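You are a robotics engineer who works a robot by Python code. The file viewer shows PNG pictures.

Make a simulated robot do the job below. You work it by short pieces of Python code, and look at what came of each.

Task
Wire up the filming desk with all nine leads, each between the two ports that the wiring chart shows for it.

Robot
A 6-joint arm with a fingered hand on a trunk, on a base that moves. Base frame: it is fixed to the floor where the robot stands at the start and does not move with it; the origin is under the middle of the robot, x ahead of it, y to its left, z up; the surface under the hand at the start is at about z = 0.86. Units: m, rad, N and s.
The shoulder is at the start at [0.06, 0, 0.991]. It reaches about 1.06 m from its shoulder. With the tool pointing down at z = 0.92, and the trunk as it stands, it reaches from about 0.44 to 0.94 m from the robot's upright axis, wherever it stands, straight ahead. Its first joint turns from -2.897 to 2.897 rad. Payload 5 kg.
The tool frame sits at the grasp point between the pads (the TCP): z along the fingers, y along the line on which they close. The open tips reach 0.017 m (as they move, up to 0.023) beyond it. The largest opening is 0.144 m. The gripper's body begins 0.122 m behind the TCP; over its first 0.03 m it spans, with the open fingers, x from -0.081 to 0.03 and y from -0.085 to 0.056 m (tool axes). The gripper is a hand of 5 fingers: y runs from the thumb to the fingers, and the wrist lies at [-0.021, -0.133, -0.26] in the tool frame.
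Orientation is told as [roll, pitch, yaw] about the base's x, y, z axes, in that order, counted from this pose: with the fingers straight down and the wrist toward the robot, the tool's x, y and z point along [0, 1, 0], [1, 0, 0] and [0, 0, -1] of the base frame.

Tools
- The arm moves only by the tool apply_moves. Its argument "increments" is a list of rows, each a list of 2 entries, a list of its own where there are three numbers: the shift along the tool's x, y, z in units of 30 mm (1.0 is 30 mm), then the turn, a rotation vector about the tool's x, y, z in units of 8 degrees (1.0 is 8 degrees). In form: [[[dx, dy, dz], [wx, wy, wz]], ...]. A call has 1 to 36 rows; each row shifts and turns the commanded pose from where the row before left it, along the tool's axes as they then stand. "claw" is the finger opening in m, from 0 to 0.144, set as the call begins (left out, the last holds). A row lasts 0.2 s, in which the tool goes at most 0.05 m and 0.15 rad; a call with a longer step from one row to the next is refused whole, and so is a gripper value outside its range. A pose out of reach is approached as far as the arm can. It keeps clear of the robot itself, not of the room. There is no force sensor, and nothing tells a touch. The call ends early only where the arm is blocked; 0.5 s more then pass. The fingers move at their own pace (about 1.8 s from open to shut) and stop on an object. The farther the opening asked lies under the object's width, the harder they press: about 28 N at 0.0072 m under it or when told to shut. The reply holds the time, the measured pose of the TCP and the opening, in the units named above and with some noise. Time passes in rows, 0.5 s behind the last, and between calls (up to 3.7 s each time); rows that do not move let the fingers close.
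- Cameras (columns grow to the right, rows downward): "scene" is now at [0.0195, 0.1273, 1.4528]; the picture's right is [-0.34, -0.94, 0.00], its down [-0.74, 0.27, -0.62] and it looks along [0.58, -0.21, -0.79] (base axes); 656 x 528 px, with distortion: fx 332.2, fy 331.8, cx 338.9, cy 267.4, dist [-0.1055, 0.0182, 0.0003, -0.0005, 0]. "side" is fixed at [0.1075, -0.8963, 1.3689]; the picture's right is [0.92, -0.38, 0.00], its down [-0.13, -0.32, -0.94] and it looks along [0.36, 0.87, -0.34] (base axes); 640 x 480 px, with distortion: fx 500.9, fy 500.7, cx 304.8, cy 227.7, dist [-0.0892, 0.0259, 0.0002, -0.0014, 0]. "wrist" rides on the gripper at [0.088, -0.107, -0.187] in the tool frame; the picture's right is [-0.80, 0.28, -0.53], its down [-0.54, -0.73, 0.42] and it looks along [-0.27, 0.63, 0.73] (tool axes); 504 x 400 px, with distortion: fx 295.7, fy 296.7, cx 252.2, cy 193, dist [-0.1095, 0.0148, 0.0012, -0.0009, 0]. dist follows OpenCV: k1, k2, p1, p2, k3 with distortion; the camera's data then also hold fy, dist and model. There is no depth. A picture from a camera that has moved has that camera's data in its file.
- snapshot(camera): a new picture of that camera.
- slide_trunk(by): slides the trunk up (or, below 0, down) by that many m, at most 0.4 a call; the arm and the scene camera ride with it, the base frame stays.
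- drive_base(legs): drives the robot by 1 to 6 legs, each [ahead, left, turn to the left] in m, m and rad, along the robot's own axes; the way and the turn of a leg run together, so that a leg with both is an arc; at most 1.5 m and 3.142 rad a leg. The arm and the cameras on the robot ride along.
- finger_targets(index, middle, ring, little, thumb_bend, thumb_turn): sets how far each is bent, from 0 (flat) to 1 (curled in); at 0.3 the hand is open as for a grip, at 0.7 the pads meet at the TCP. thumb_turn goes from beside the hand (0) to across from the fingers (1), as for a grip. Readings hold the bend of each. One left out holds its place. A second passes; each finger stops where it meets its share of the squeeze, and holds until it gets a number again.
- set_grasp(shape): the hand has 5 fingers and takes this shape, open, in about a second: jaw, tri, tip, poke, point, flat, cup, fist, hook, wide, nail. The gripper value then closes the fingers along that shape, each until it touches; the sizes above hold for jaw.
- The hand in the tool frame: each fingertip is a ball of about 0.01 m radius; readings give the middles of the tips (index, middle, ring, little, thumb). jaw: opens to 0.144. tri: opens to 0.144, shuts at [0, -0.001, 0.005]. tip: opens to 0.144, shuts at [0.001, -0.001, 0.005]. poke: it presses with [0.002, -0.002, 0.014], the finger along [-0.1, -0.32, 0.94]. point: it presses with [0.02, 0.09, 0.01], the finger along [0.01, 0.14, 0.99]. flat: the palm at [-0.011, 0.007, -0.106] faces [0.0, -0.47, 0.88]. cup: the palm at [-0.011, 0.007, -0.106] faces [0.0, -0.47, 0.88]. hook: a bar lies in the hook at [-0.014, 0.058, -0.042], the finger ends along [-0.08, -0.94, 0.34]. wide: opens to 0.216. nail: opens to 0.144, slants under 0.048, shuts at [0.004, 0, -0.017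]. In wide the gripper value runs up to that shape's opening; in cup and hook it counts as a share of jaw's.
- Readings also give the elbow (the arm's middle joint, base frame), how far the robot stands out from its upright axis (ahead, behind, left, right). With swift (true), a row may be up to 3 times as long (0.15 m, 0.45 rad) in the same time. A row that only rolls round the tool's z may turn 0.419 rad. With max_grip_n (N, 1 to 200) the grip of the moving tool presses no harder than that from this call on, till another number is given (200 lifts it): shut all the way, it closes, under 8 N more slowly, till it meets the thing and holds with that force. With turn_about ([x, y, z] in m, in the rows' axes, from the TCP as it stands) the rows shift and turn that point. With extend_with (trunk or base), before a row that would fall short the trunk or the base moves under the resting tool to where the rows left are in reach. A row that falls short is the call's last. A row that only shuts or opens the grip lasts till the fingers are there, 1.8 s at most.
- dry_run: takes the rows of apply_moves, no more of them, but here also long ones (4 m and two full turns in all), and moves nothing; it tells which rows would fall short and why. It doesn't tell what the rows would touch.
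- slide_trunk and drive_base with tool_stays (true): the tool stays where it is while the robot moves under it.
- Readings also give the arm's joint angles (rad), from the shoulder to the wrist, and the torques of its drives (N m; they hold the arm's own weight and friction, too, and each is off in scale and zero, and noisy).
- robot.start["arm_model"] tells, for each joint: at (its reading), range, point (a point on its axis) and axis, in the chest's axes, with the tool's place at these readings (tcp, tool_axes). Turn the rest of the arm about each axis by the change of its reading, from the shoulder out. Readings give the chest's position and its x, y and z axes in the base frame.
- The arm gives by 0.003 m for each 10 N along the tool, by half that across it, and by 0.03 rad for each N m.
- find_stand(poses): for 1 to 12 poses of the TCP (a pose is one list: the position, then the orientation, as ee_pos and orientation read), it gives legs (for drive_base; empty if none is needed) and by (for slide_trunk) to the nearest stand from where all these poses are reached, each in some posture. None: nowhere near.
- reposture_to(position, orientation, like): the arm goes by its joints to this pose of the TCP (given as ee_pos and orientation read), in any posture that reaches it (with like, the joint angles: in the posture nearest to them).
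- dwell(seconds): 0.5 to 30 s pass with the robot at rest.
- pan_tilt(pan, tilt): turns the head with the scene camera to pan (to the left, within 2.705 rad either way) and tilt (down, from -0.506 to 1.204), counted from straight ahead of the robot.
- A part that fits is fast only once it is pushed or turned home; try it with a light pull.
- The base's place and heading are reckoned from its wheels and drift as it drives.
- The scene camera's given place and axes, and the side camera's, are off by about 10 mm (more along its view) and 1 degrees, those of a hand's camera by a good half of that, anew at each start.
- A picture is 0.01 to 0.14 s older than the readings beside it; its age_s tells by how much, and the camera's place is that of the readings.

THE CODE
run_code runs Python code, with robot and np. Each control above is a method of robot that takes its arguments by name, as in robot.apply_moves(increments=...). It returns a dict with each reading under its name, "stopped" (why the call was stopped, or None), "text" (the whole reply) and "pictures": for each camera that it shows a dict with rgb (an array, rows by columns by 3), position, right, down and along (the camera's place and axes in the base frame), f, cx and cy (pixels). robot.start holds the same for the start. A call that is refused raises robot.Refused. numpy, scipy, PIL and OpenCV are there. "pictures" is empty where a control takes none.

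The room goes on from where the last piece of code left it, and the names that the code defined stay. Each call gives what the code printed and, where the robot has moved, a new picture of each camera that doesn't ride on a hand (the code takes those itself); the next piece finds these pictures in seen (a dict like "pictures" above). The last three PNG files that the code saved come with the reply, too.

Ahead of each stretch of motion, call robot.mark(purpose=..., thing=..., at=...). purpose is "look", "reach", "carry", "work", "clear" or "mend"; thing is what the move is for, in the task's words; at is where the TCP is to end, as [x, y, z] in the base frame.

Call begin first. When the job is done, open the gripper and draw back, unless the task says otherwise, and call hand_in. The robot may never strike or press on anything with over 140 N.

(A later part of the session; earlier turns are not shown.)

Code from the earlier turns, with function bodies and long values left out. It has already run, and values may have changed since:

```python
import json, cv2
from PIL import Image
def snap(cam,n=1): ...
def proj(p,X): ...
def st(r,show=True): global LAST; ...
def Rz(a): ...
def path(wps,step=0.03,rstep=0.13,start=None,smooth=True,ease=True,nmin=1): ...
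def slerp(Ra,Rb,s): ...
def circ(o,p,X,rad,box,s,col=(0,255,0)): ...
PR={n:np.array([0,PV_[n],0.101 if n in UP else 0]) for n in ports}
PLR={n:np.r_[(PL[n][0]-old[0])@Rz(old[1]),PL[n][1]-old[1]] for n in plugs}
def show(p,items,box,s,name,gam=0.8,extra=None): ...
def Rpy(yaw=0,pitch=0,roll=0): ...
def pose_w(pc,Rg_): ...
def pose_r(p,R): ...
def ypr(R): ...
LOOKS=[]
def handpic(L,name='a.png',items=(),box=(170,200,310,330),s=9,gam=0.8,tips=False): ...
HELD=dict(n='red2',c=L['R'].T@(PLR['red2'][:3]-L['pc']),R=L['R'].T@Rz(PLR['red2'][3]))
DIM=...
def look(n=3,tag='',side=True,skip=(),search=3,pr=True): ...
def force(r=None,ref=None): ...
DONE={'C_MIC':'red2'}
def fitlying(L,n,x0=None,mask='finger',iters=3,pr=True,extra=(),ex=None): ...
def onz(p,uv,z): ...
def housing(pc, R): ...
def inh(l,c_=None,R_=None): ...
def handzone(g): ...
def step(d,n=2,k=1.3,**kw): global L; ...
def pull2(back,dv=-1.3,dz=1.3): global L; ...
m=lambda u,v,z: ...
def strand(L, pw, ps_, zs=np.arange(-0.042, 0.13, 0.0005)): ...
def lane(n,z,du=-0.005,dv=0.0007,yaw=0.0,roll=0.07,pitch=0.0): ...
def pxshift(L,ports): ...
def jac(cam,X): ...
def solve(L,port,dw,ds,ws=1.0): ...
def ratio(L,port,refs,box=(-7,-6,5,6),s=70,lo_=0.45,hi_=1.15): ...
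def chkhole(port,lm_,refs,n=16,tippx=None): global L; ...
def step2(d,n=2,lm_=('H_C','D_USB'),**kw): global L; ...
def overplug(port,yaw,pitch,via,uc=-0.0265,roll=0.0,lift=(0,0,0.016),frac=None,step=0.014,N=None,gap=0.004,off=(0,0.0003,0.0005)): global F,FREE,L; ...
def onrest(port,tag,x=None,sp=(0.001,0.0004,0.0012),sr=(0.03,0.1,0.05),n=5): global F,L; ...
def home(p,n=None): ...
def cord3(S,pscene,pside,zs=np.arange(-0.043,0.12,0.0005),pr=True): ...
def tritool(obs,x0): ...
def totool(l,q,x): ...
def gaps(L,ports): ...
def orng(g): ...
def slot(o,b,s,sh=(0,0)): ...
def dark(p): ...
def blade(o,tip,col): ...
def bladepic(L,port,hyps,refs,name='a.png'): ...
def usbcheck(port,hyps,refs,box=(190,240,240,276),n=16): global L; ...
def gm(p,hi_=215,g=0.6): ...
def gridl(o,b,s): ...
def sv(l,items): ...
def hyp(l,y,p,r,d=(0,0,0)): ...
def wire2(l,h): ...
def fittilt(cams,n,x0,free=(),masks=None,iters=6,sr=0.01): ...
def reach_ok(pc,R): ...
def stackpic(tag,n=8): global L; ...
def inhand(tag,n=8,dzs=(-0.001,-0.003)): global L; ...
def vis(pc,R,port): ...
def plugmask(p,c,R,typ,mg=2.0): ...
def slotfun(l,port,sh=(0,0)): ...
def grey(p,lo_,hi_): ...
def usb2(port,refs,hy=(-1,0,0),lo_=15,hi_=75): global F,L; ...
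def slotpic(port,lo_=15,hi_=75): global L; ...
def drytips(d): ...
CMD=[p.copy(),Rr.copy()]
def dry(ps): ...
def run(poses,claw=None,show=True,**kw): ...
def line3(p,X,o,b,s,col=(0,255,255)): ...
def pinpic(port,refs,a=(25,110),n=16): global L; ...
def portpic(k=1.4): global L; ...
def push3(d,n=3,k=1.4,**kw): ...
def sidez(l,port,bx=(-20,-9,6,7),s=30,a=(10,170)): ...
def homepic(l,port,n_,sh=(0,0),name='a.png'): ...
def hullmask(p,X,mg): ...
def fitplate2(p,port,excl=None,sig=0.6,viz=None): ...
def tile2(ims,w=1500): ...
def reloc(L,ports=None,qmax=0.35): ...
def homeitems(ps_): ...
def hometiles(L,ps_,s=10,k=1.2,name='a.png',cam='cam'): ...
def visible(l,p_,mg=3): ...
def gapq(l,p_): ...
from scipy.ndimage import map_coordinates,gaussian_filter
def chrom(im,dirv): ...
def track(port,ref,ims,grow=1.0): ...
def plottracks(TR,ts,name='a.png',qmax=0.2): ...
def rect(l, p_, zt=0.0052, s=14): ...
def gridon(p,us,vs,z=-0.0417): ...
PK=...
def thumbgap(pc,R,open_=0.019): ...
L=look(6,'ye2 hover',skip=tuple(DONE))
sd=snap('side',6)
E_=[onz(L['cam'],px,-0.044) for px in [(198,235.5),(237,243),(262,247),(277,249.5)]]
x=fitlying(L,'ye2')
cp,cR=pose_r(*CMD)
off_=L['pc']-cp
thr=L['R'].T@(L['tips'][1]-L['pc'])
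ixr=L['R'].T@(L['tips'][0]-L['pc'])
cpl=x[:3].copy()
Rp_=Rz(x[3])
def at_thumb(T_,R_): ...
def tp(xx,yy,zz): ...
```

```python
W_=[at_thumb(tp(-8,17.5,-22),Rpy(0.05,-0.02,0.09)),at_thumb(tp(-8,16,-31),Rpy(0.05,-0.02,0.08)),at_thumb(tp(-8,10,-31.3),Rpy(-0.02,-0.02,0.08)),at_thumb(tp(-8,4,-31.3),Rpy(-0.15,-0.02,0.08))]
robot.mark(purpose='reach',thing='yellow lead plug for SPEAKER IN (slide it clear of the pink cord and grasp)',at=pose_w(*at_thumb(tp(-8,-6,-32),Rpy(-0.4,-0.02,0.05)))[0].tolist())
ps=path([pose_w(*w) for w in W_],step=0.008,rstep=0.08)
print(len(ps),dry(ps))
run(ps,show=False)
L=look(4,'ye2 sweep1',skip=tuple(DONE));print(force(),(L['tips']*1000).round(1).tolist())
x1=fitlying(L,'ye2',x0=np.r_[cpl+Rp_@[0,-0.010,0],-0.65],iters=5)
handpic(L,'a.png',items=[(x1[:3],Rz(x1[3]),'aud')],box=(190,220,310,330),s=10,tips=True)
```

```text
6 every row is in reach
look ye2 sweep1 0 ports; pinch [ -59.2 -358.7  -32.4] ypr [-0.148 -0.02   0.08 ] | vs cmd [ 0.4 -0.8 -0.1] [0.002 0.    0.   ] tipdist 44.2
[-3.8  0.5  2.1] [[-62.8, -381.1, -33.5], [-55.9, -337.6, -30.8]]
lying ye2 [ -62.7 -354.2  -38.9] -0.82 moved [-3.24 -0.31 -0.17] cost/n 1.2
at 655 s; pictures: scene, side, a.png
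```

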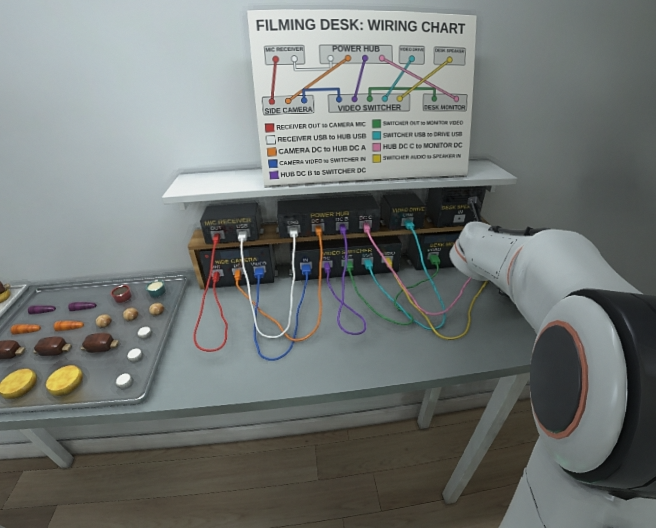

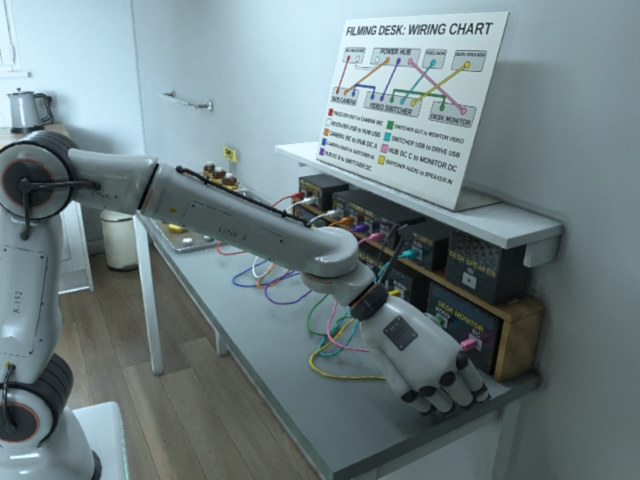

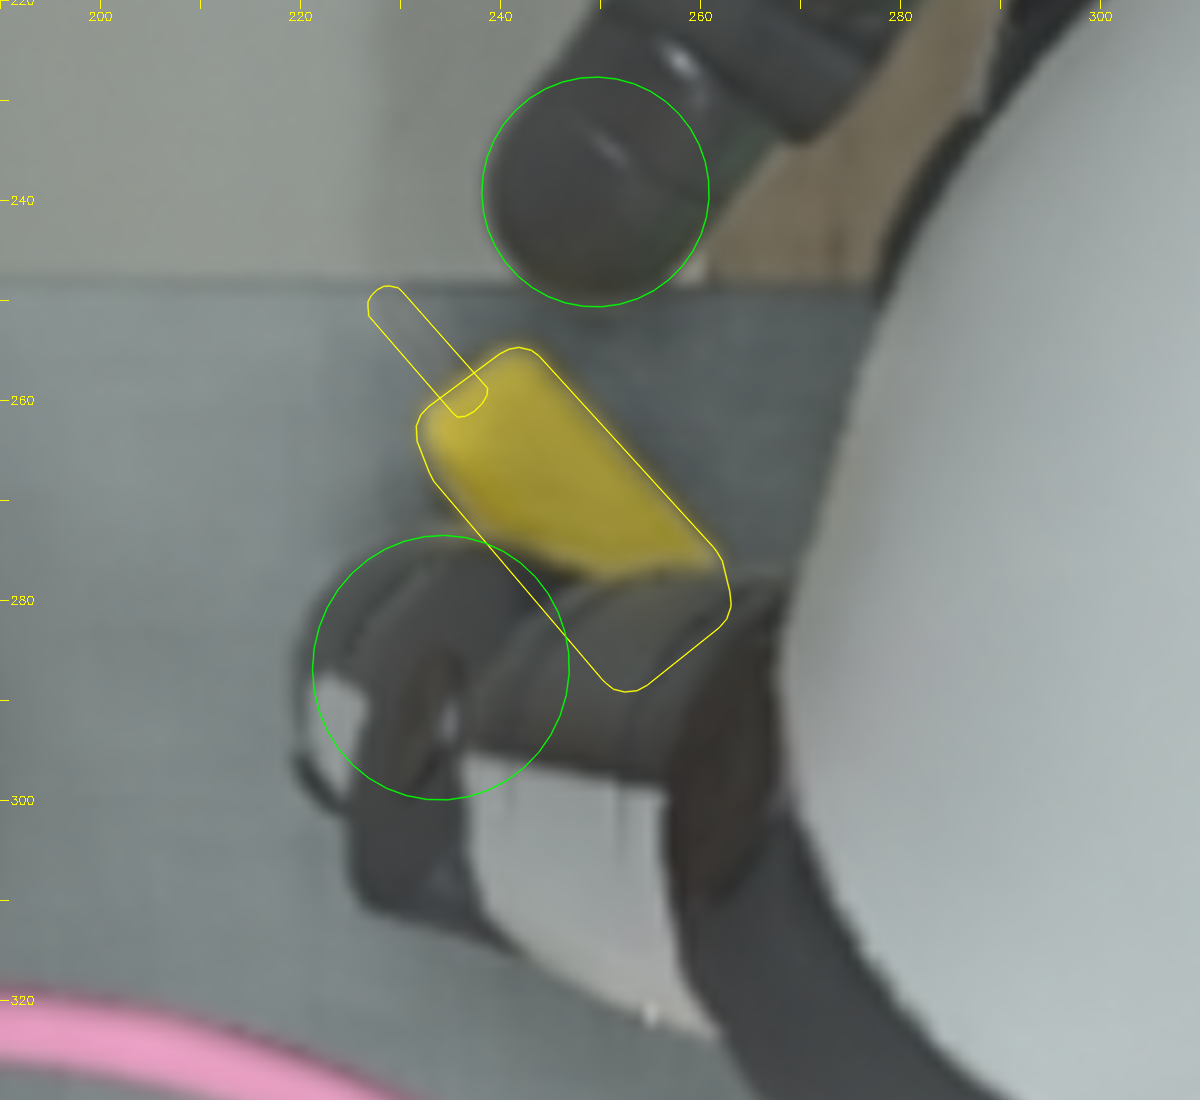

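```python
def ex(o,box,s):
    for X in PK: circ(o,L['cam'],X,0.0023,box,s)
    t=np.array([0,0.022,0.]);d=np.array([-.55,.54,.63])
    for s_ in (0,0.01,0.02,0.035,0.05): circ(o,L['cam'],L['pc']+L['R']@(t+s_*d),np.interp(s_,[0,0.01,0.035,0.07],[0.0105,0.012,0.013,0.02]),box,s)
show(L['cam'],[],(130,200,400,400),5,'a.png',0.9,ex)
print(thumbgap(L['pc'],L['R'],0.022))
off_=L['pc']-pose_r(*CMD)[0]
cpl=x1[:3].copy();Rp_=Rz(x1[3])
for yaw in(-0.15,-0.3,-0.4,-0.5):
  for roll in (0.08,0.0):
    o=[]
    for xx,yy in((-7.5,16),(-10,16),(-10,12),(-10,8)):
        pc,R_=at_thumb(tp(xx,yy,-32),Rpy(yaw,-0.02,roll));o.append((thumbgap(pc+off_,R_,0.022),float(housing(pc,R_))))
    print(yaw,roll,[(float(a[0]),b) for a,b in o],o[1][0][1])
```

```text
(np.float64(0.5), [-77.0, -289.0, -3.0])
-0.15 0.08 [(-0.0, 60.0), (-0.4, 61.6), (2.8, 64.5), (6.0, 67.4)] [-77.0, -289.0, -3.0]
-0.15 0.0 [(-3.8, 59.1), (-4.3, 60.7), (-1.2, 63.6), (1.9, 66.4)] [-80.0, -287.0, -4.0]
-0.3 0.08 [(-5.1, 43.6), (-5.3, 45.3), (-2.5, 48.2), (0.6, 51.1)] [-73.0, -290.0, -3.0]
-0.3 0.0 [(-8.9, 39.3), (-9.2, 41.0), (-6.4, 43.9), (-3.6, 46.7)] [-77.0, -289.0, -3.0]
-0.4 0.08 [(-7.9, 31.4), (-8.3, 33.1), (-5.5, 36.0), (-2.6, 39.0)] [-70.0, -292.0, -2.0]
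-0.4 0.0 [(-11.6, 25.9), (-11.8, 27.5), (-9.3, 30.3), (-6.6, 33.2)] [-73.0, -290.0, -3.0]
-0.5 0.08 [(-10.7, 19.0), (-10.9, 20.7), (-8.1, 23.6), (-5.5, 26.5)] [-70.0, -292.0, -2.0]
-0.5 0.0 [(-14.3, 12.9), (-14.5, 14.4), (-11.7, 17.1), (-9.5, 19.8)] [-70.0, -292.0, -2.0]
at 655 s; pictures: a.png
```

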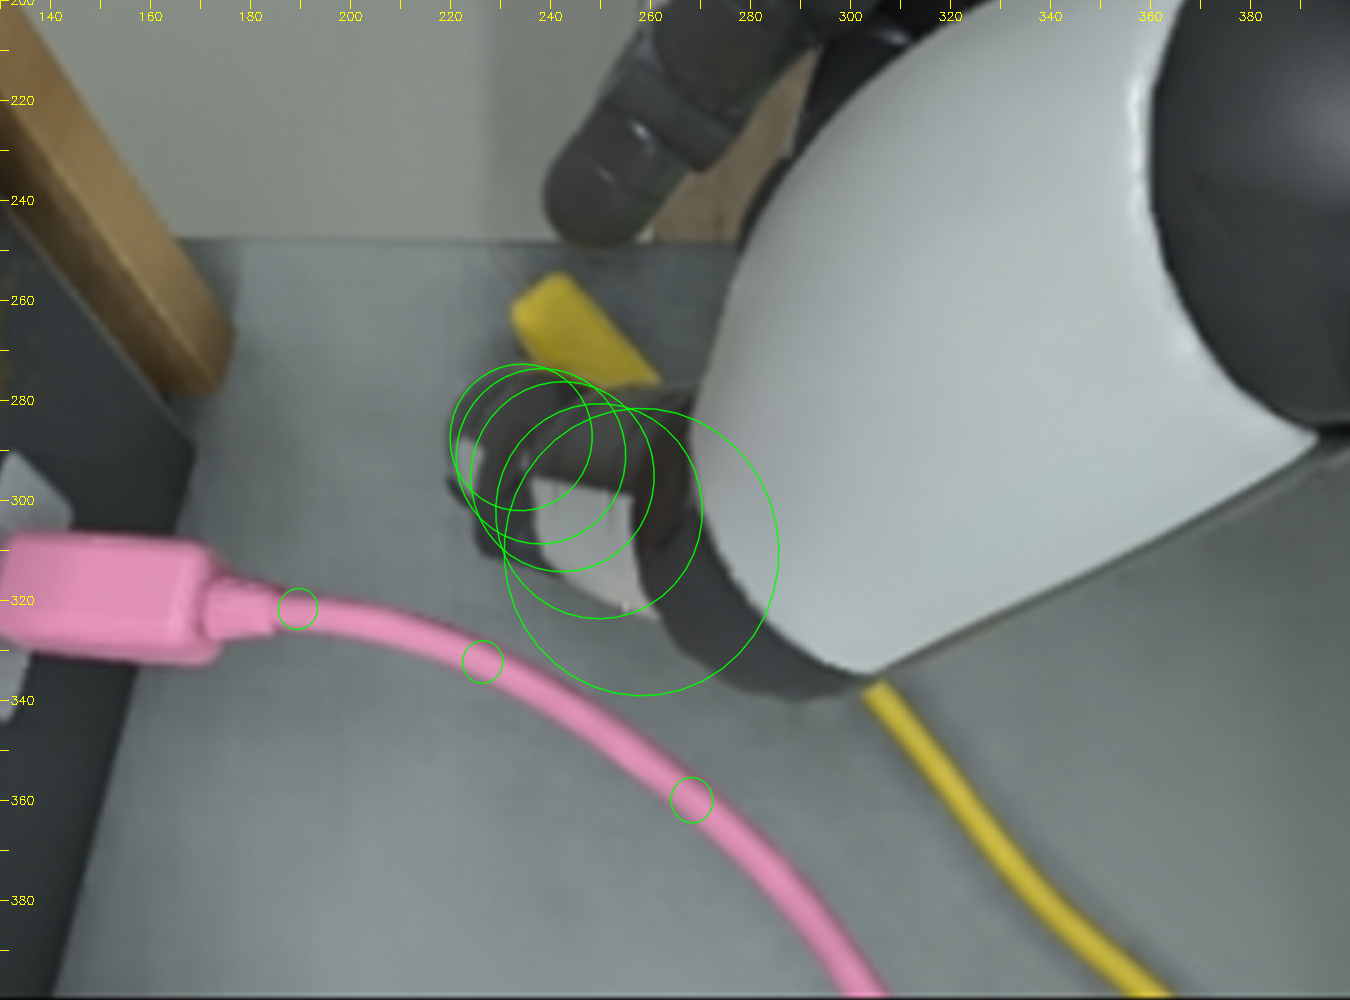

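```python
Rh=Rpy(-0.5,-0.02,0.05);pc=tp(-4,-3,-35.0)-off_
print(housing(pc,Rh),thumbgap(pc,Rh,0.022))
ps=path([pose_w(pc,Rh)],step=0.008,rstep=0.1);print(len(ps),dry(ps))
run(ps,show=False)
L=look(4,'ye2 down',skip=tuple(DONE));print(force(),(L['tips']*1000).round(1).tolist())
x2=fitlying(L,'ye2',x0=x1,iters=4)
print('tips in plug',(((L['tips']-x2[:3])@Rz(x2[3]))*1000).round(1).tolist())
o1=handpic(L,None,items=[(x2[:3],Rz(x2[3]),'aud')],box=(190,220,290,320),s=8,tips=True)
o2=show(L['cam'],[],(130,200,330,400),4,None,0.9)
Image.fromarray(np.hstack([o1,o2])).save('a.png')
```

```text
17.5 (np.float64(-15.0), [-70.0, -292.0, -2.0])
5 every row is in reach
look ye2 down 0 ports; pinch [ -67.7 -352.6  -32.9] ypr [-0.498 -0.023  0.051] | vs cmd [ 0.3 -0.   2. ] [ 0.002 -0.003 -0.001] tipdist 43.1
[-2.9 -1.   0.1] [[-78.8, -372.4, -33.3], [-57.6, -335.0, -31.9]]
lying ye2 [ -62.4 -353.8  -38.9] -0.842 moved [ 0.34  0.38 -0.02] cost/n 1.0
tips in plug [[2.9, -24.6, 5.6], [-10.9, 16.1, 7.0]]
at 657 s; pictures: scene, side, a.png
```

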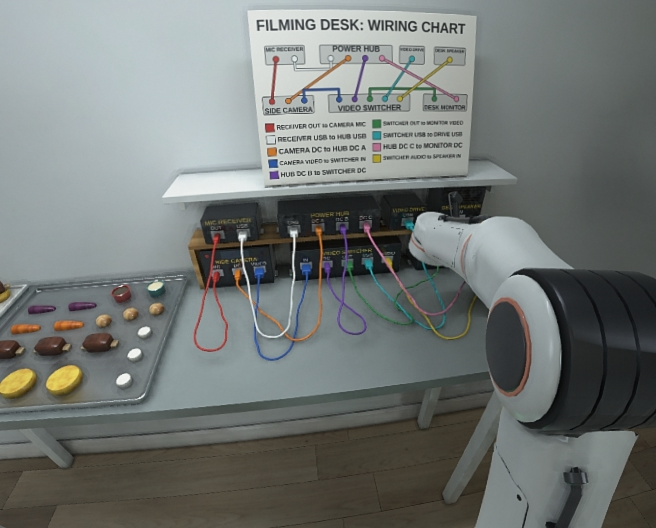

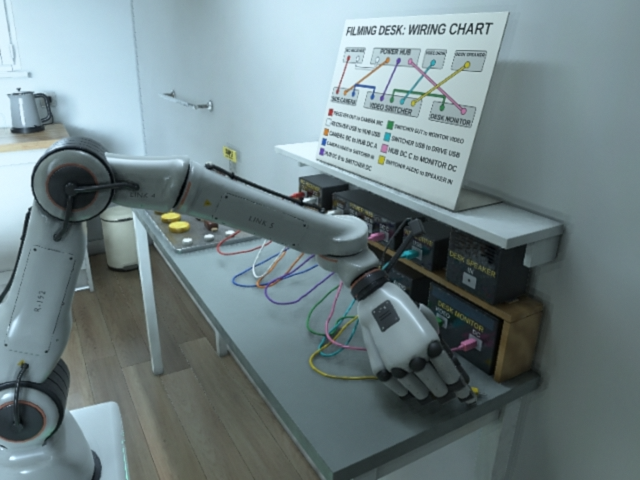

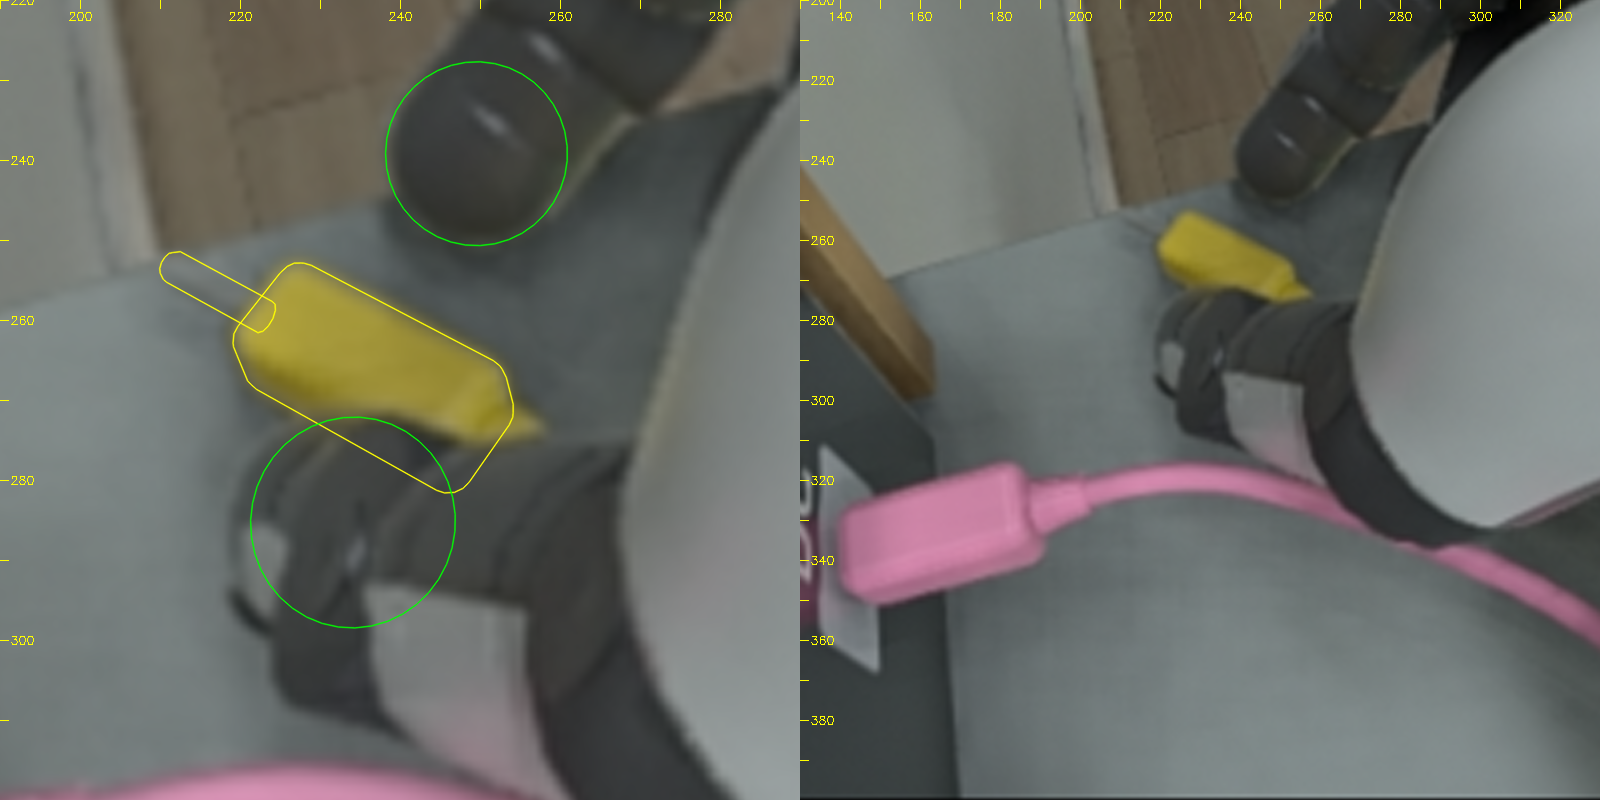

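```python
PLR['ye2']=x2
cp,cR=pose_r(*CMD);Rh=Rpy(-0.5,-0.02,0.11);pc=cp+Rz(-0.5)@np.array([0.0,0.003,-0.0003])
run([pose_w(pc,Rh)],claw=0.0,max_grip_n=4,show=False)
L=look(4,'ye2 shut',skip=tuple(DONE));print(force(),LAST['gripper_width'],(L['tips']*1000).round(1).tolist())
x3=fitlying(L,'ye2',x0=x2,iters=5)
print('tips in plug',(((L['tips']-x3[:3])@Rz(x3[3]))*1000).round(1).tolist())
o1=handpic(L,None,items=[(x3[:3],Rz(x3[3]),'aud')],box=(200,220,280,300),s=10,tips=True)
o2=show(L['cam'],[],(130,200,330,400),4,None,0.9)
Image.fromarray(np.hstack([o1,o2])).save('a.png')
```

```text
look ye2 shut 0 ports; pinch [ -65.8 -352.1  -32.7] ypr [-0.502 -0.024  0.105] | vs cmd [ 0.8 -2.2  2.5] [-0.002 -0.001 -0.006] tipdist 31.1
[-3.5  1.2  0.6] 0.0055 [[-73.2, -366.8, -34.1], [-58.1, -339.7, -31.6]]
lying ye2 [ -62.1 -356.3  -38.9] -0.746 moved [ 0.24 -2.5   0.1 ] cost/n 1.9
tips in plug [[-1.1, -15.2, 4.8], [-8.4, 14.9, 7.3]]
at 658 s; pictures: scene, side, a.png
```

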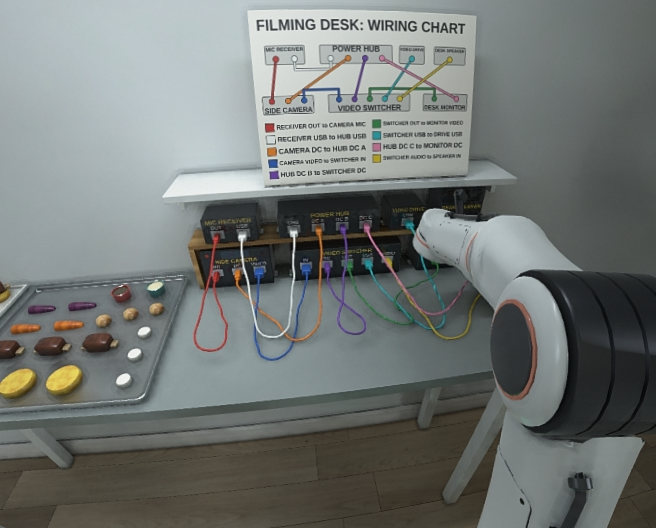

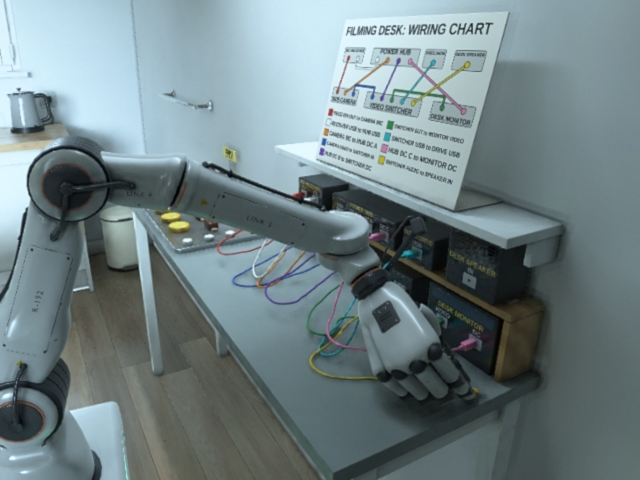

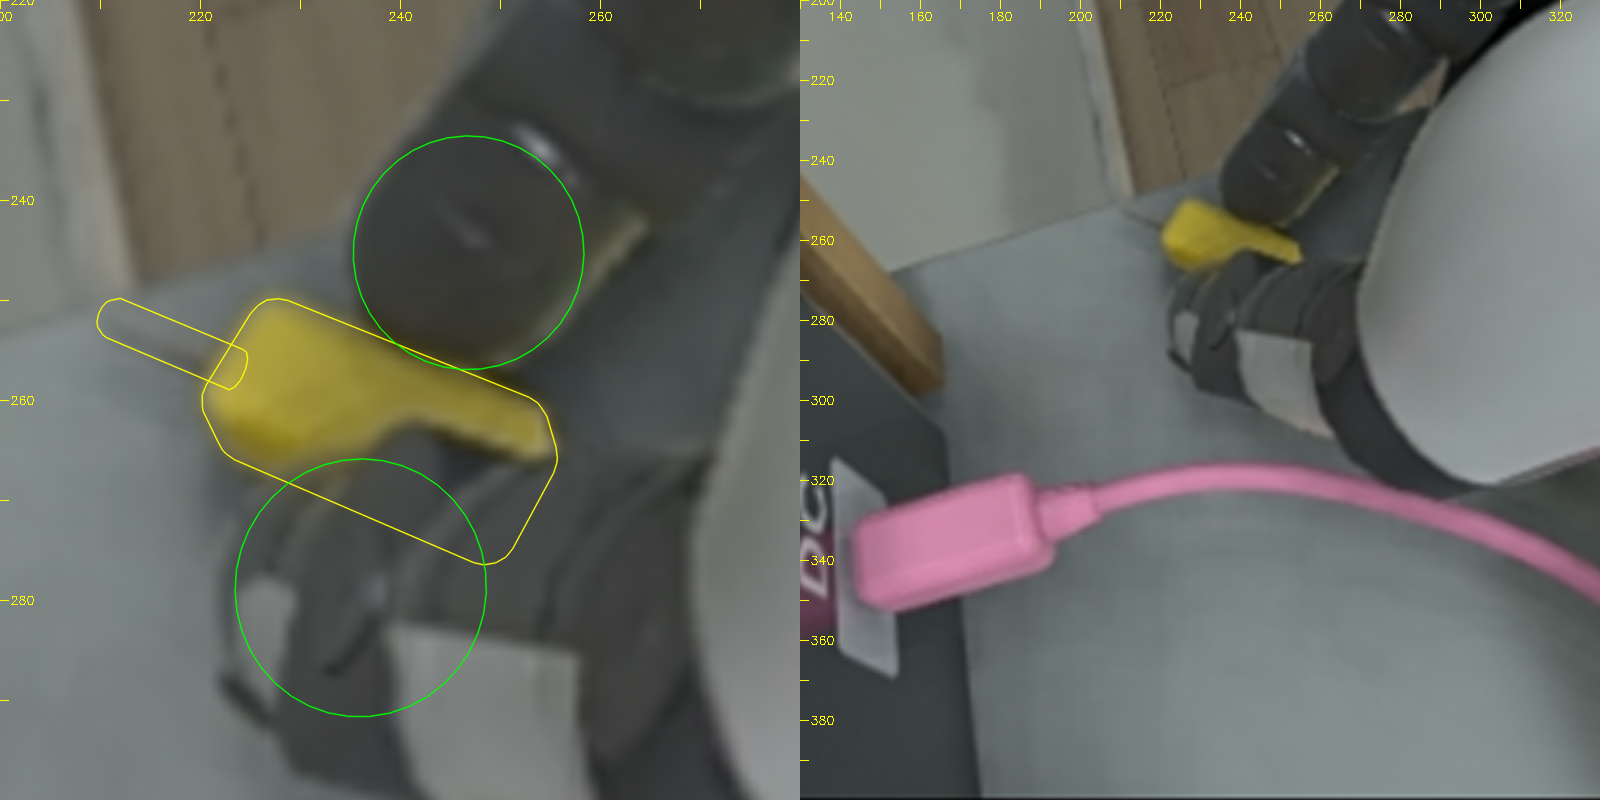

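```python
PLR['ye2']=x3
HELD.clear();HELD.update(n='ye2',c=L['R'].T@(x3[:3]-L['pc']),R=L['R'].T@Rz(x3[3]),d=np.array(DIM['aud']));HELD['c0']=HELD['c'];HELD['R0']=HELD['R'];print(HELD['c']*1000,ypr(HELD['R']))
def edgefit(l,cols,v0=-0.380):
    p=l['cam'];g=p['rgb'].astype(float);out=[]
    for u_ in cols:
        vs=np.linspace(v0-0.006,v0+0.006,121);q=proj(p,np.c_[np.full(121,u_),vs,np.full(121,-0.044)])
        pr_=np.stack([map_coordinates(g[...,k],[q[:,1],q[:,0]],order=3) for k in range(3)],1)
        d=np.linalg.norm(np.gradient(cv2.GaussianBlur(pr_,(1,0),sigmaX=0.01,sigmaY=4),axis=0),axis=1);out.append((round(u_*1000),round(vs[d[10:-10].argmax()+10]*1000,1),round(d.max(),2)))
    return out
print(edgefit(L,[-0.01,-0.02,-0.03,-0.04,-0.05,-0.06]))
for pitch in(-0.1,-0.05,0,0.05):
    for roll in(0,0.15,0.3,0.45):
        R_=Rpy(0.0,pitch,roll);pc=PR['S_IN']+[-0.019,0,0.001]
        print(pitch,roll,housing(pc,R_),housing(pc+[0.005,0,0],R_),vis(pc-[0.016,0,0],R_,'S_IN')[0])
for l in LOOKS[-60:] if isinstance(LOOKS,list) else []:
    if l['tag'].startswith(('red1','ye1')): print(l['tag'],(l['pc']*1000).round(1),ypr(l['R']).round(3))
```

```text
[ 5.1076 -2.6149 -6.0748] [-0.245  -0.002  -0.1081]
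[(-10, np.float64(-379.9), np.float64(1.66)), (-20, np.float64(-378.3), np.float64(1.5)), (-30, np.float64(-378.7), np.float64(1.82)), (-40, np.float64(-378.6), np.float64(1.16)), (-50, np.float64(-378.9), np.float64(1.48)), (-60, np.float64(-379.7), np.float64(0.68))]
-0.1 0 92.5 89.7 [14.2 23.9]
-0.1 0.15 107.2 104.7 [10.6 19.6]
-0.1 0.3 117.8 115.5 [ 8.4 17. ]
-0.1 0.45 123.7 121.5 [ 7.2 15.7]
-0.05 0 90.5 88.2 [ 8.5 17.2]
-0.05 0.15 105.6 103.5 [ 5.  13.1]
-0.05 0.3 116.4 114.5 [ 2.8 10.6]
-0.05 0.45 122.4 120.6 [1.8 9.3]
0 0 89.1 87.3 [ 3.  10.7]
0 0.15 104.5 103.0 [-0.4  6.8]
0 0.3 115.5 114.1 [-2.5  4.3]
0 0.45 121.7 120.3 [-3.5  3.1]
0.05 0 88.4 87.1 [-2.3  4.5]
0.05 0.15 104.0 103.0 [-5.6  0.7]
0.05 0.3 115.2 114.2 [-7.6 -1.7]
0.05 0.45 121.4 120.5 [-8.6 -2.9]
red1 hover [-59.1 358.7  27.1] [-0.191 -0.017  0.086]
red1 hover [-45.9 364.2 -20.7] [-0.163 -0.004  0.071]
red1 open [-47.  358.1 -33.6] [-0.171 -0.006  0.072]
red1 shut [-47.2 358.1 -33.3] [-0.171 -0.006  0.072]
red1 over cord [-152.6  302.1  -15.9] [-0.029 -0.017  0.057]
red1 on cord [-122.4  275.   -28.7] [ 0.    -0.021  0.06 ]
red1 sunk [-123.5  274.5  -33.7] [-0.002 -0.021  0.061]
red1 sunk [-113.   274.9  -33. ] [-0.001 -0.021  0.061]
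red1 sunk [-115.4  274.5  -34.1] [ 0.002 -0.065  0.063]
red1 pre [-42.7 286.5 100.9] [0.084 0.047 0.034]
red1 zoom [-42.7 286.5 100.9] [0.084 0.047 0.034]
red1 zoom [-38.  284.7  99.8] [0.037 0.031 0.029]
red1 zoom [-33.6 284.1  98.8] [0.037 0.032 0.031]
red1 push [-29.1 285.7 101.2] [-0.001  0.046  0.031]
red1 push [-26.4 285.5 101.4] [-0.003  0.048  0.031]
red1 push [-21.8 288.1 103.2] [-0.001  0.046  0.033]
red1 push [-19.2 286.1 102.2] [-0.001  0.048  0.033]
red1 push [-16.5 288.  104.4] [-0.002  0.048  0.034]
red1 pull [-20.8 285.5 100.8] [0.003 0.042 0.029]
red1 pulled [-20.8 285.5 100.8] [0.003 0.042 0.029]
at 658 s; pictures: none, as the robot has not moved
```

```python
Rp=Rz(-0.03);Rh=Rp@HELD['R'].T;pc=m(-57,-373.0,-38.9)-Rh@HELD['c'];print(pc*1000,ypr(Rh))
cp,cR=pose_r(*CMD)
robot.mark(purpose='carry',thing="yellow plug to the desk's edge, to seat the pinch deeper",at=pose_w(pc,Rh)[0].tolist())
p0=L['pc']+[0,0,0.0008];p0[1]=cp[1]-0.0015
ps=[pose_w(p0,cR)]+path([pose_w(pc+[0,0,0.0008],Rh)],step=0.008,rstep=0.11,start=pose_w(p0,cR))+[pose_w(pc-[0,0,0.0004],Rh)]
print(len(ps),dry(ps))
run(ps,show=False)
L=look(4,'ye2 at edge',skip=tuple(DONE));print(force(),LAST['gripper_width'],(L['tips']*1000).round(1).tolist())
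c_,R_,_=inh(L);x4=fitlying(L,'ye2',x0=np.r_[c_,ypr(R_)[0]],iters=5)
print('tips in plug',(((L['tips']-x4[:3])@Rz(x4[3]))*1000).round(1).tolist())
print(edgefit(L,[0.01,0.0,-0.01,-0.02,-0.03]))
o1=handpic(L,None,items=[(x4[:3],Rz(x4[3]),'aud')],box=(200,220,280,300),s=10,tips=True)
o2=show(L['cam'],[],(130,200,330,400),4,None,0.9)
Image.fromarray(np.hstack([o1,o2])).save('a.png')
```

```text
[ -62.5555 -372.1989  -32.7095] [ 0.2138 -0.0242  0.1053]
11 every row is in reach
look ye2 at edge 0 ports; pinch [ -62.1 -372.2  -33.3] ypr [ 0.212 -0.026  0.109] | vs cmd [ 0.4 -0.  -0.2] [-0.001 -0.001  0.004] tipdist 28.6
[ 4.9 -1.2 -2.3] 0.0029 [[-57.6, -386.5, -34.9], [-64.9, -358.9, -33.0]]
lying ye2 [ -57.2 -371.6  -38.9] 0.081 moved [-0.57  1.4   0.11] cost/n 2.4
tips in plug [[-1.7, -14.8, 4.0], [-6.7, 13.3, 5.9]]
[(10, np.float64(-378.5), np.float64(3.21)), (0, np.float64(-377.6), np.float64(1.85)), (-10, np.float64(-377.5), np.float64(2.99)), (-20, np.float64(-377.5), np.float64(1.42)), (-30, np.float64(-378.9), np.float64(2.07))]
at 660 s; pictures: scene, side, a.png
```

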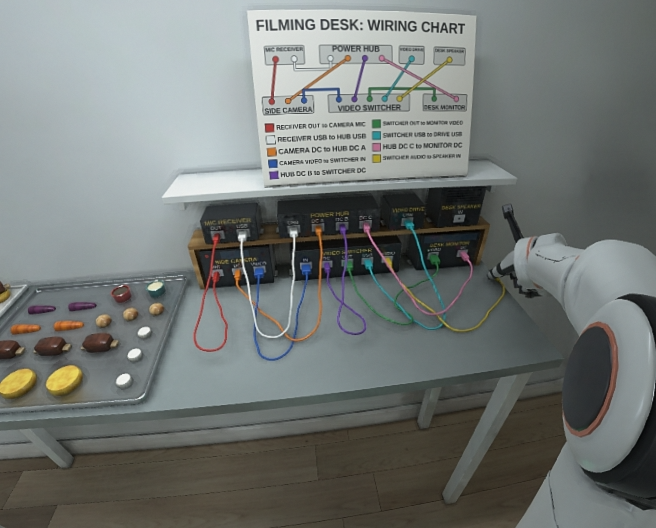

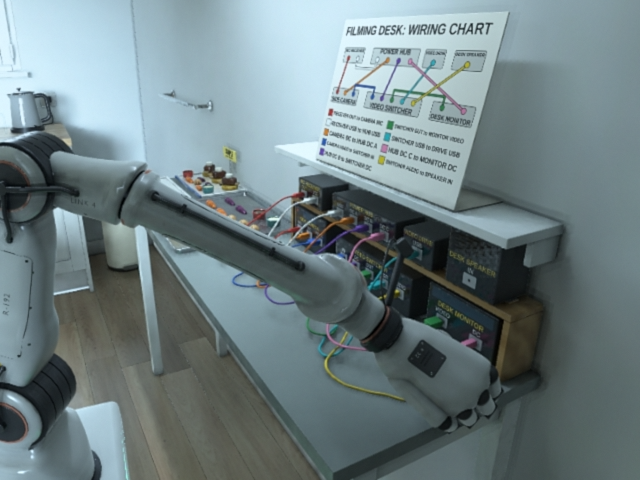

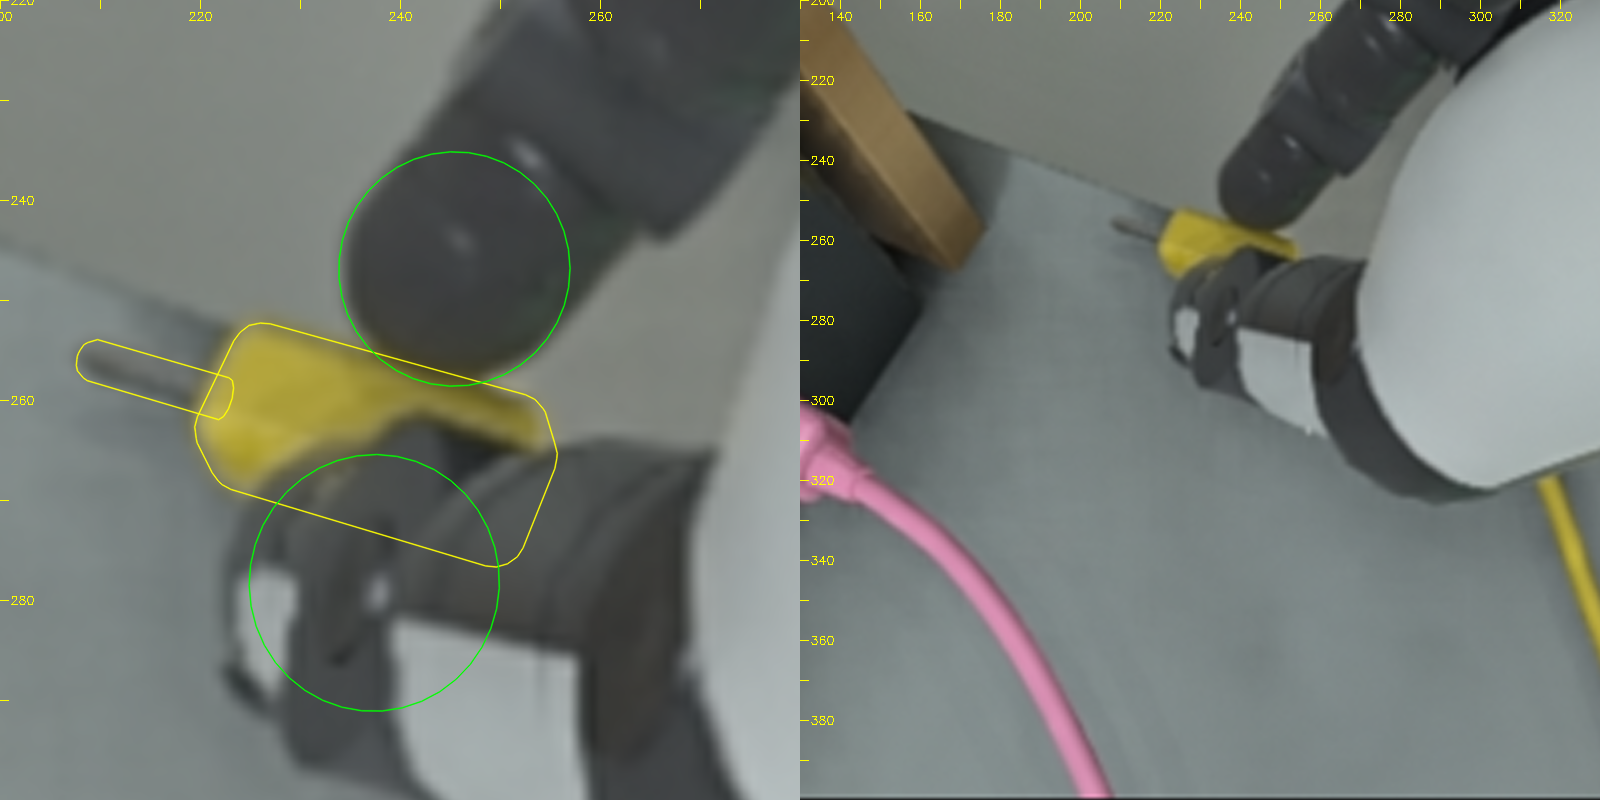

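```python
PLR['ye2']=x4
HELD.update(c=L['R'].T@(x4[:3]-L['pc']),R=L['R'].T@Rz(x4[3]));HELD['c0']=HELD['c'];HELD['R0']=HELD['R']
cp,cR=pose_r(*CMD);off_=L['pc']-cp;thr=L['R'].T@(L['tips'][1]-L['pc'])+[0,0.001,0];print(thr*1000)
T0=L['tips'][1].copy();T1=T0+[0.0005,0.0,-0.0007]
Rh=Rpy(0.09,-0.06,0.37);pc,_=at_thumb(T1,Rh);print(pc*1000)
robot.mark(purpose='reach',thing='seat the pinch deeper on the yellow plug',at=pose_w(pc,Rh)[0].tolist())
ps=[]
for f in(0.08,0.28,0.52,0.76,0.93,1):
    R_=slerp(cR,Rh,f);p_=(T0+L['R']@np.array([0,0.001,0]))*(1-f)+T1*f+[0,-0.0006*min(1,f*4),0];ps.append(pose_w(*at_thumb(p_,R_)))
print(dry(ps),[(pose_r(*p)[0]*1000).round(1).tolist() for p in ps])
run(ps,claw=0.0,max_grip_n=1,show=False)
L=look(6,'ye2 rolled',skip=tuple(DONE));print(force(),LAST['gripper_width'],(L['tips']*1000).round(1).tolist())
x5=fitlying(L,'ye2',x0=x4,iters=5)
print('tips in plug',(((L['tips']-x5[:3])@Rz(x5[3]))*1000).round(1).tolist())
print(edgefit(L,[0.01,0.0,-0.01,-0.02,-0.03]))
o1=handpic(L,None,items=[(x5[:3],Rz(x5[3]),'aud')],box=(200,220,280,300),s=10,tips=True)
o2=show(L['cam'],[],(200,220,280,300),10,None,0.9)
Image.fromarray(np.hstack([o1,o2])).save('a.png')
```

```text
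[ 0.1063 14.5659 -1.1893]
[ -63.428  -372.81    -37.6721]
every row is in reach [[-62.6, -372.5, -33.4], [-62.8, -373.1, -34.4], [-63.0, -373.3, -35.5], [-63.2, -373.4, -36.6], [-63.4, -373.4, -37.4], [-63.4, -373.4, -37.7]]
look ye2 rolled 0 ports; pinch [ -63.4 -374.6  -36.4] ypr [ 0.091 -0.063  0.371] | vs cmd [-0.  -1.2  1.2] [ 0.001 -0.003  0.002] tipdist 28.7
[ 4.2 -0.3 -4. ] 0.0044 [[-60.5, -387.2, -41.0], [-64.3, -360.7, -30.7]]
lying ye2 [ -57.6 -373.   -38.9] 0.058 moved [-0.4  -1.41 -0.02] cost/n 2.3
tips in plug [[-3.8, -14.0, -2.1], [-6.1, 12.7, 8.2]]
[(10, np.float64(-380.4), np.float64(2.02)), (0, np.float64(-379.4), np.float64(2.99)), (-10, np.float64(-379.4), np.float64(3.36)), (-20, np.float64(-379.3), np.float64(2.8)), (-30, np.float64(-379.2), np.float64(1.7))]
at 662 s; pictures: scene, side, a.png
```

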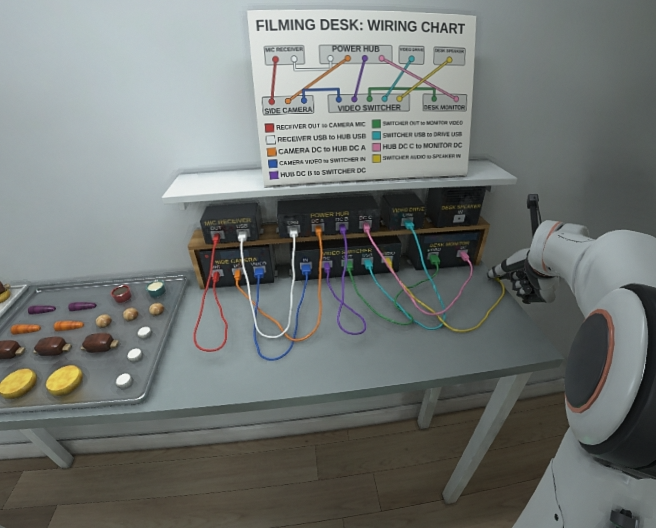

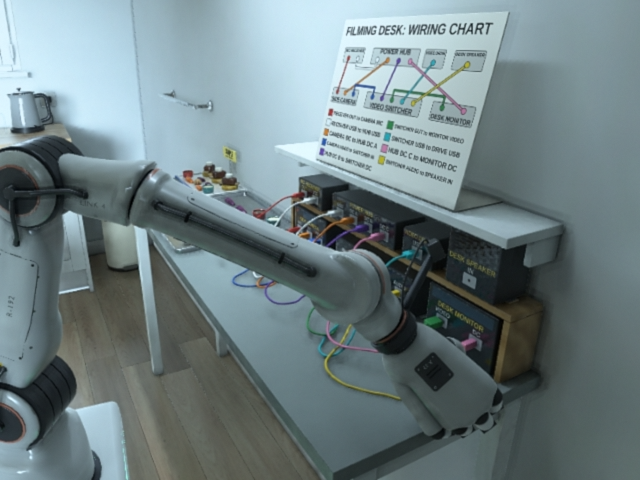

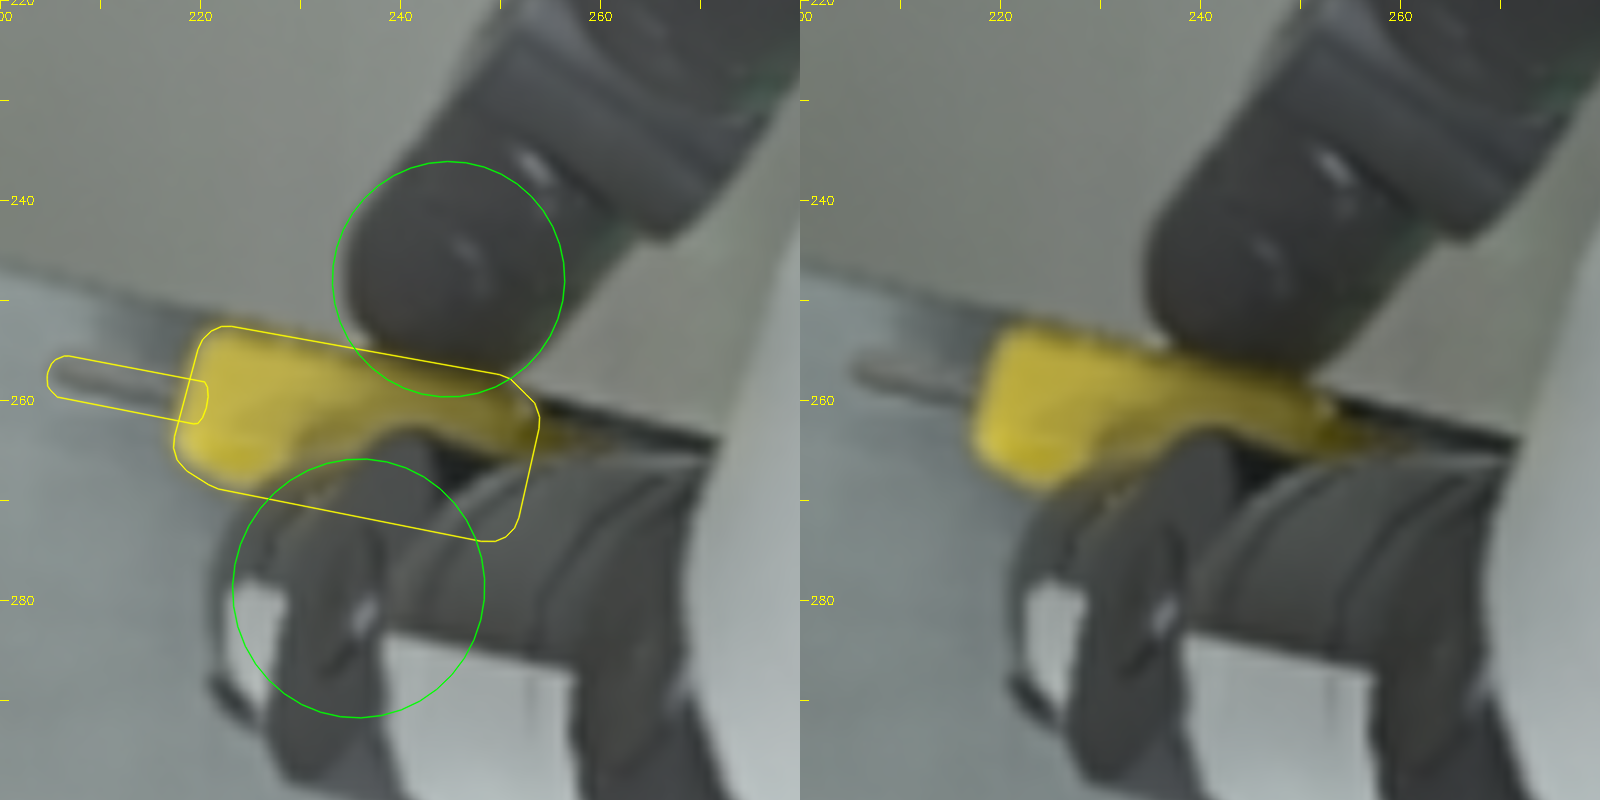

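```python
for l in LOOKS:
    if l['tag'].startswith(('red1','ye1','red2')) and any(k in l['tag'] for k in('shut','sunk','pre','rolled','seat')):
        print(l['tag'],(l['pc']*1000).round(1),ypr(l['R']).round(2),round(np.linalg.norm(l['tips'][0]-l['tips'][1])*1000,1),l['r']['gripper_width'],(l['tips'][:,2]*1000).round(1))
cp,cR=pose_r(*CMD)
ps=[pose_w(cp+np.array(d)/1000,cR) for d in[(0,-0.6,-0.8),(0,-1.0,-2.0),(0,-1.0,-2.8)]]
run(ps,show=False)
L=look(6,'ye2 sunk',skip=tuple(DONE));print(force(),LAST['gripper_width'],(L['tips']*1000).round(1).tolist())
x6=fitlying(L,'ye2',x0=x5,iters=5)
print('tips in plug',(((L['tips']-x6[:3])@Rz(x6[3]))*1000).round(1).tolist())
print(edgefit(L,[0.01,0.0,-0.01,-0.02,-0.03]))
o1=handpic(L,None,items=[(x6[:3],Rz(x6[3]),'aud')],box=(200,220,280,300),s=10,tips=True)
o2=show(L['cam'],[],(200,220,280,300),10,None,0.9)
Image.fromarray(np.hstack([o1,o2])).save('a.png')
```

```text
red2 shut [-84.  300.2 -32.5] [-0.15 -0.   -0.  ] 26.7 0.009 [-30.8 -32.3]
red2 shut5 [-78.2 305.  -33.8] [ 0.02 -0.    0.06] 30.4 0.0046 [-34.3 -32.7]
red2 pre [-35.8 307.5   5.1] [-0.04 -0.01  0.04] 28.5 0.0059 [5.3 6.2]
ye1 shut [ -50.1 -308.5  -34.1] [-0.12  0.02  0.07] 29.8 0.0073 [-33.1 -32. ]
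ye1 pressed [ -79.4 -265.2  -24.1] [-0.01  0.01  0.03] 28.6 0.0079 [-22.9 -20.9]
ye1 pressed [ -80.1 -264.6  -30.3] [-0.01  0.01  0.03] 28.7 0.0071 [-29.2 -28.4]
ye1 pre [-35.9 -99.3  -3.1] [-0.04 -0.01  0.03] 22.4 0.0012 [-2.  -2.3]
ye1 pre2 [-35.9 -99.3  -3.1] [-0.04 -0.01  0.03] 22.4 0.0012 [-2.  -2.3]
ye1 pre3 [-35.9 -99.3  -3.1] [-0.04 -0.01  0.03] 22.4 0.0012 [-2.  -2.3]
ye1 pre3 [-35.9 -99.3  -3.1] [-0.04 -0.01  0.03] 22.4 0.0012 [-2.  -2.3]
red1 shut [-47.2 358.1 -33.3] [-0.17 -0.01  0.07] 30.3 0.0032 [-34.3 -32.7]
red1 sunk [-123.5  274.5  -33.7] [-0.   -0.02  0.06] 29.7 0.0058 [-33.5 -32.3]
red1 sunk [-113.   274.9  -33. ] [-0.   -0.02  0.06] 30.0 0.0048 [-33.9 -32.5]
red1 sunk [-115.4  274.5  -34.1] [ 0.   -0.06  0.06] 30.0 0.0049 [-34.9 -33.4]
red1 pre [-42.7 286.5 100.9] [0.08 0.05 0.03] 28.0 0.0055 [101.5 101.2]
look ye2 sunk 0 ports; pinch [ -62.9 -375.2  -36.8] ypr [ 0.092 -0.065  0.37 ] | vs cmd [ 0.5 -0.8  3.7] [ 0.002 -0.005  0.001] tipdist 29.8
[ 5.9 -2.6 -7.5] 0.0045 [[-60.0, -387.9, -41.3], [-63.9, -360.3, -30.7]]
lying ye2 [ -56.8 -373.2  -38.9] 0.056 moved [ 0.75 -0.16 -0.  ] cost/n 2.6
tips in plug [[-4.0, -14.5, -2.4], [-6.3, 13.3, 8.2]]
[(10, np.float64(-380.8), np.float64(2.14)), (0, np.float64(-379.6), np.float64(3.07)), (-10, np.float64(-379.4), np.float64(3.11)), (-20, np.float64(-379.5), np.float64(3.54)), (-30, np.float64(-381.1), np.float64(2.46))]
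at 663 s; pictures: scene, side, a.png
```

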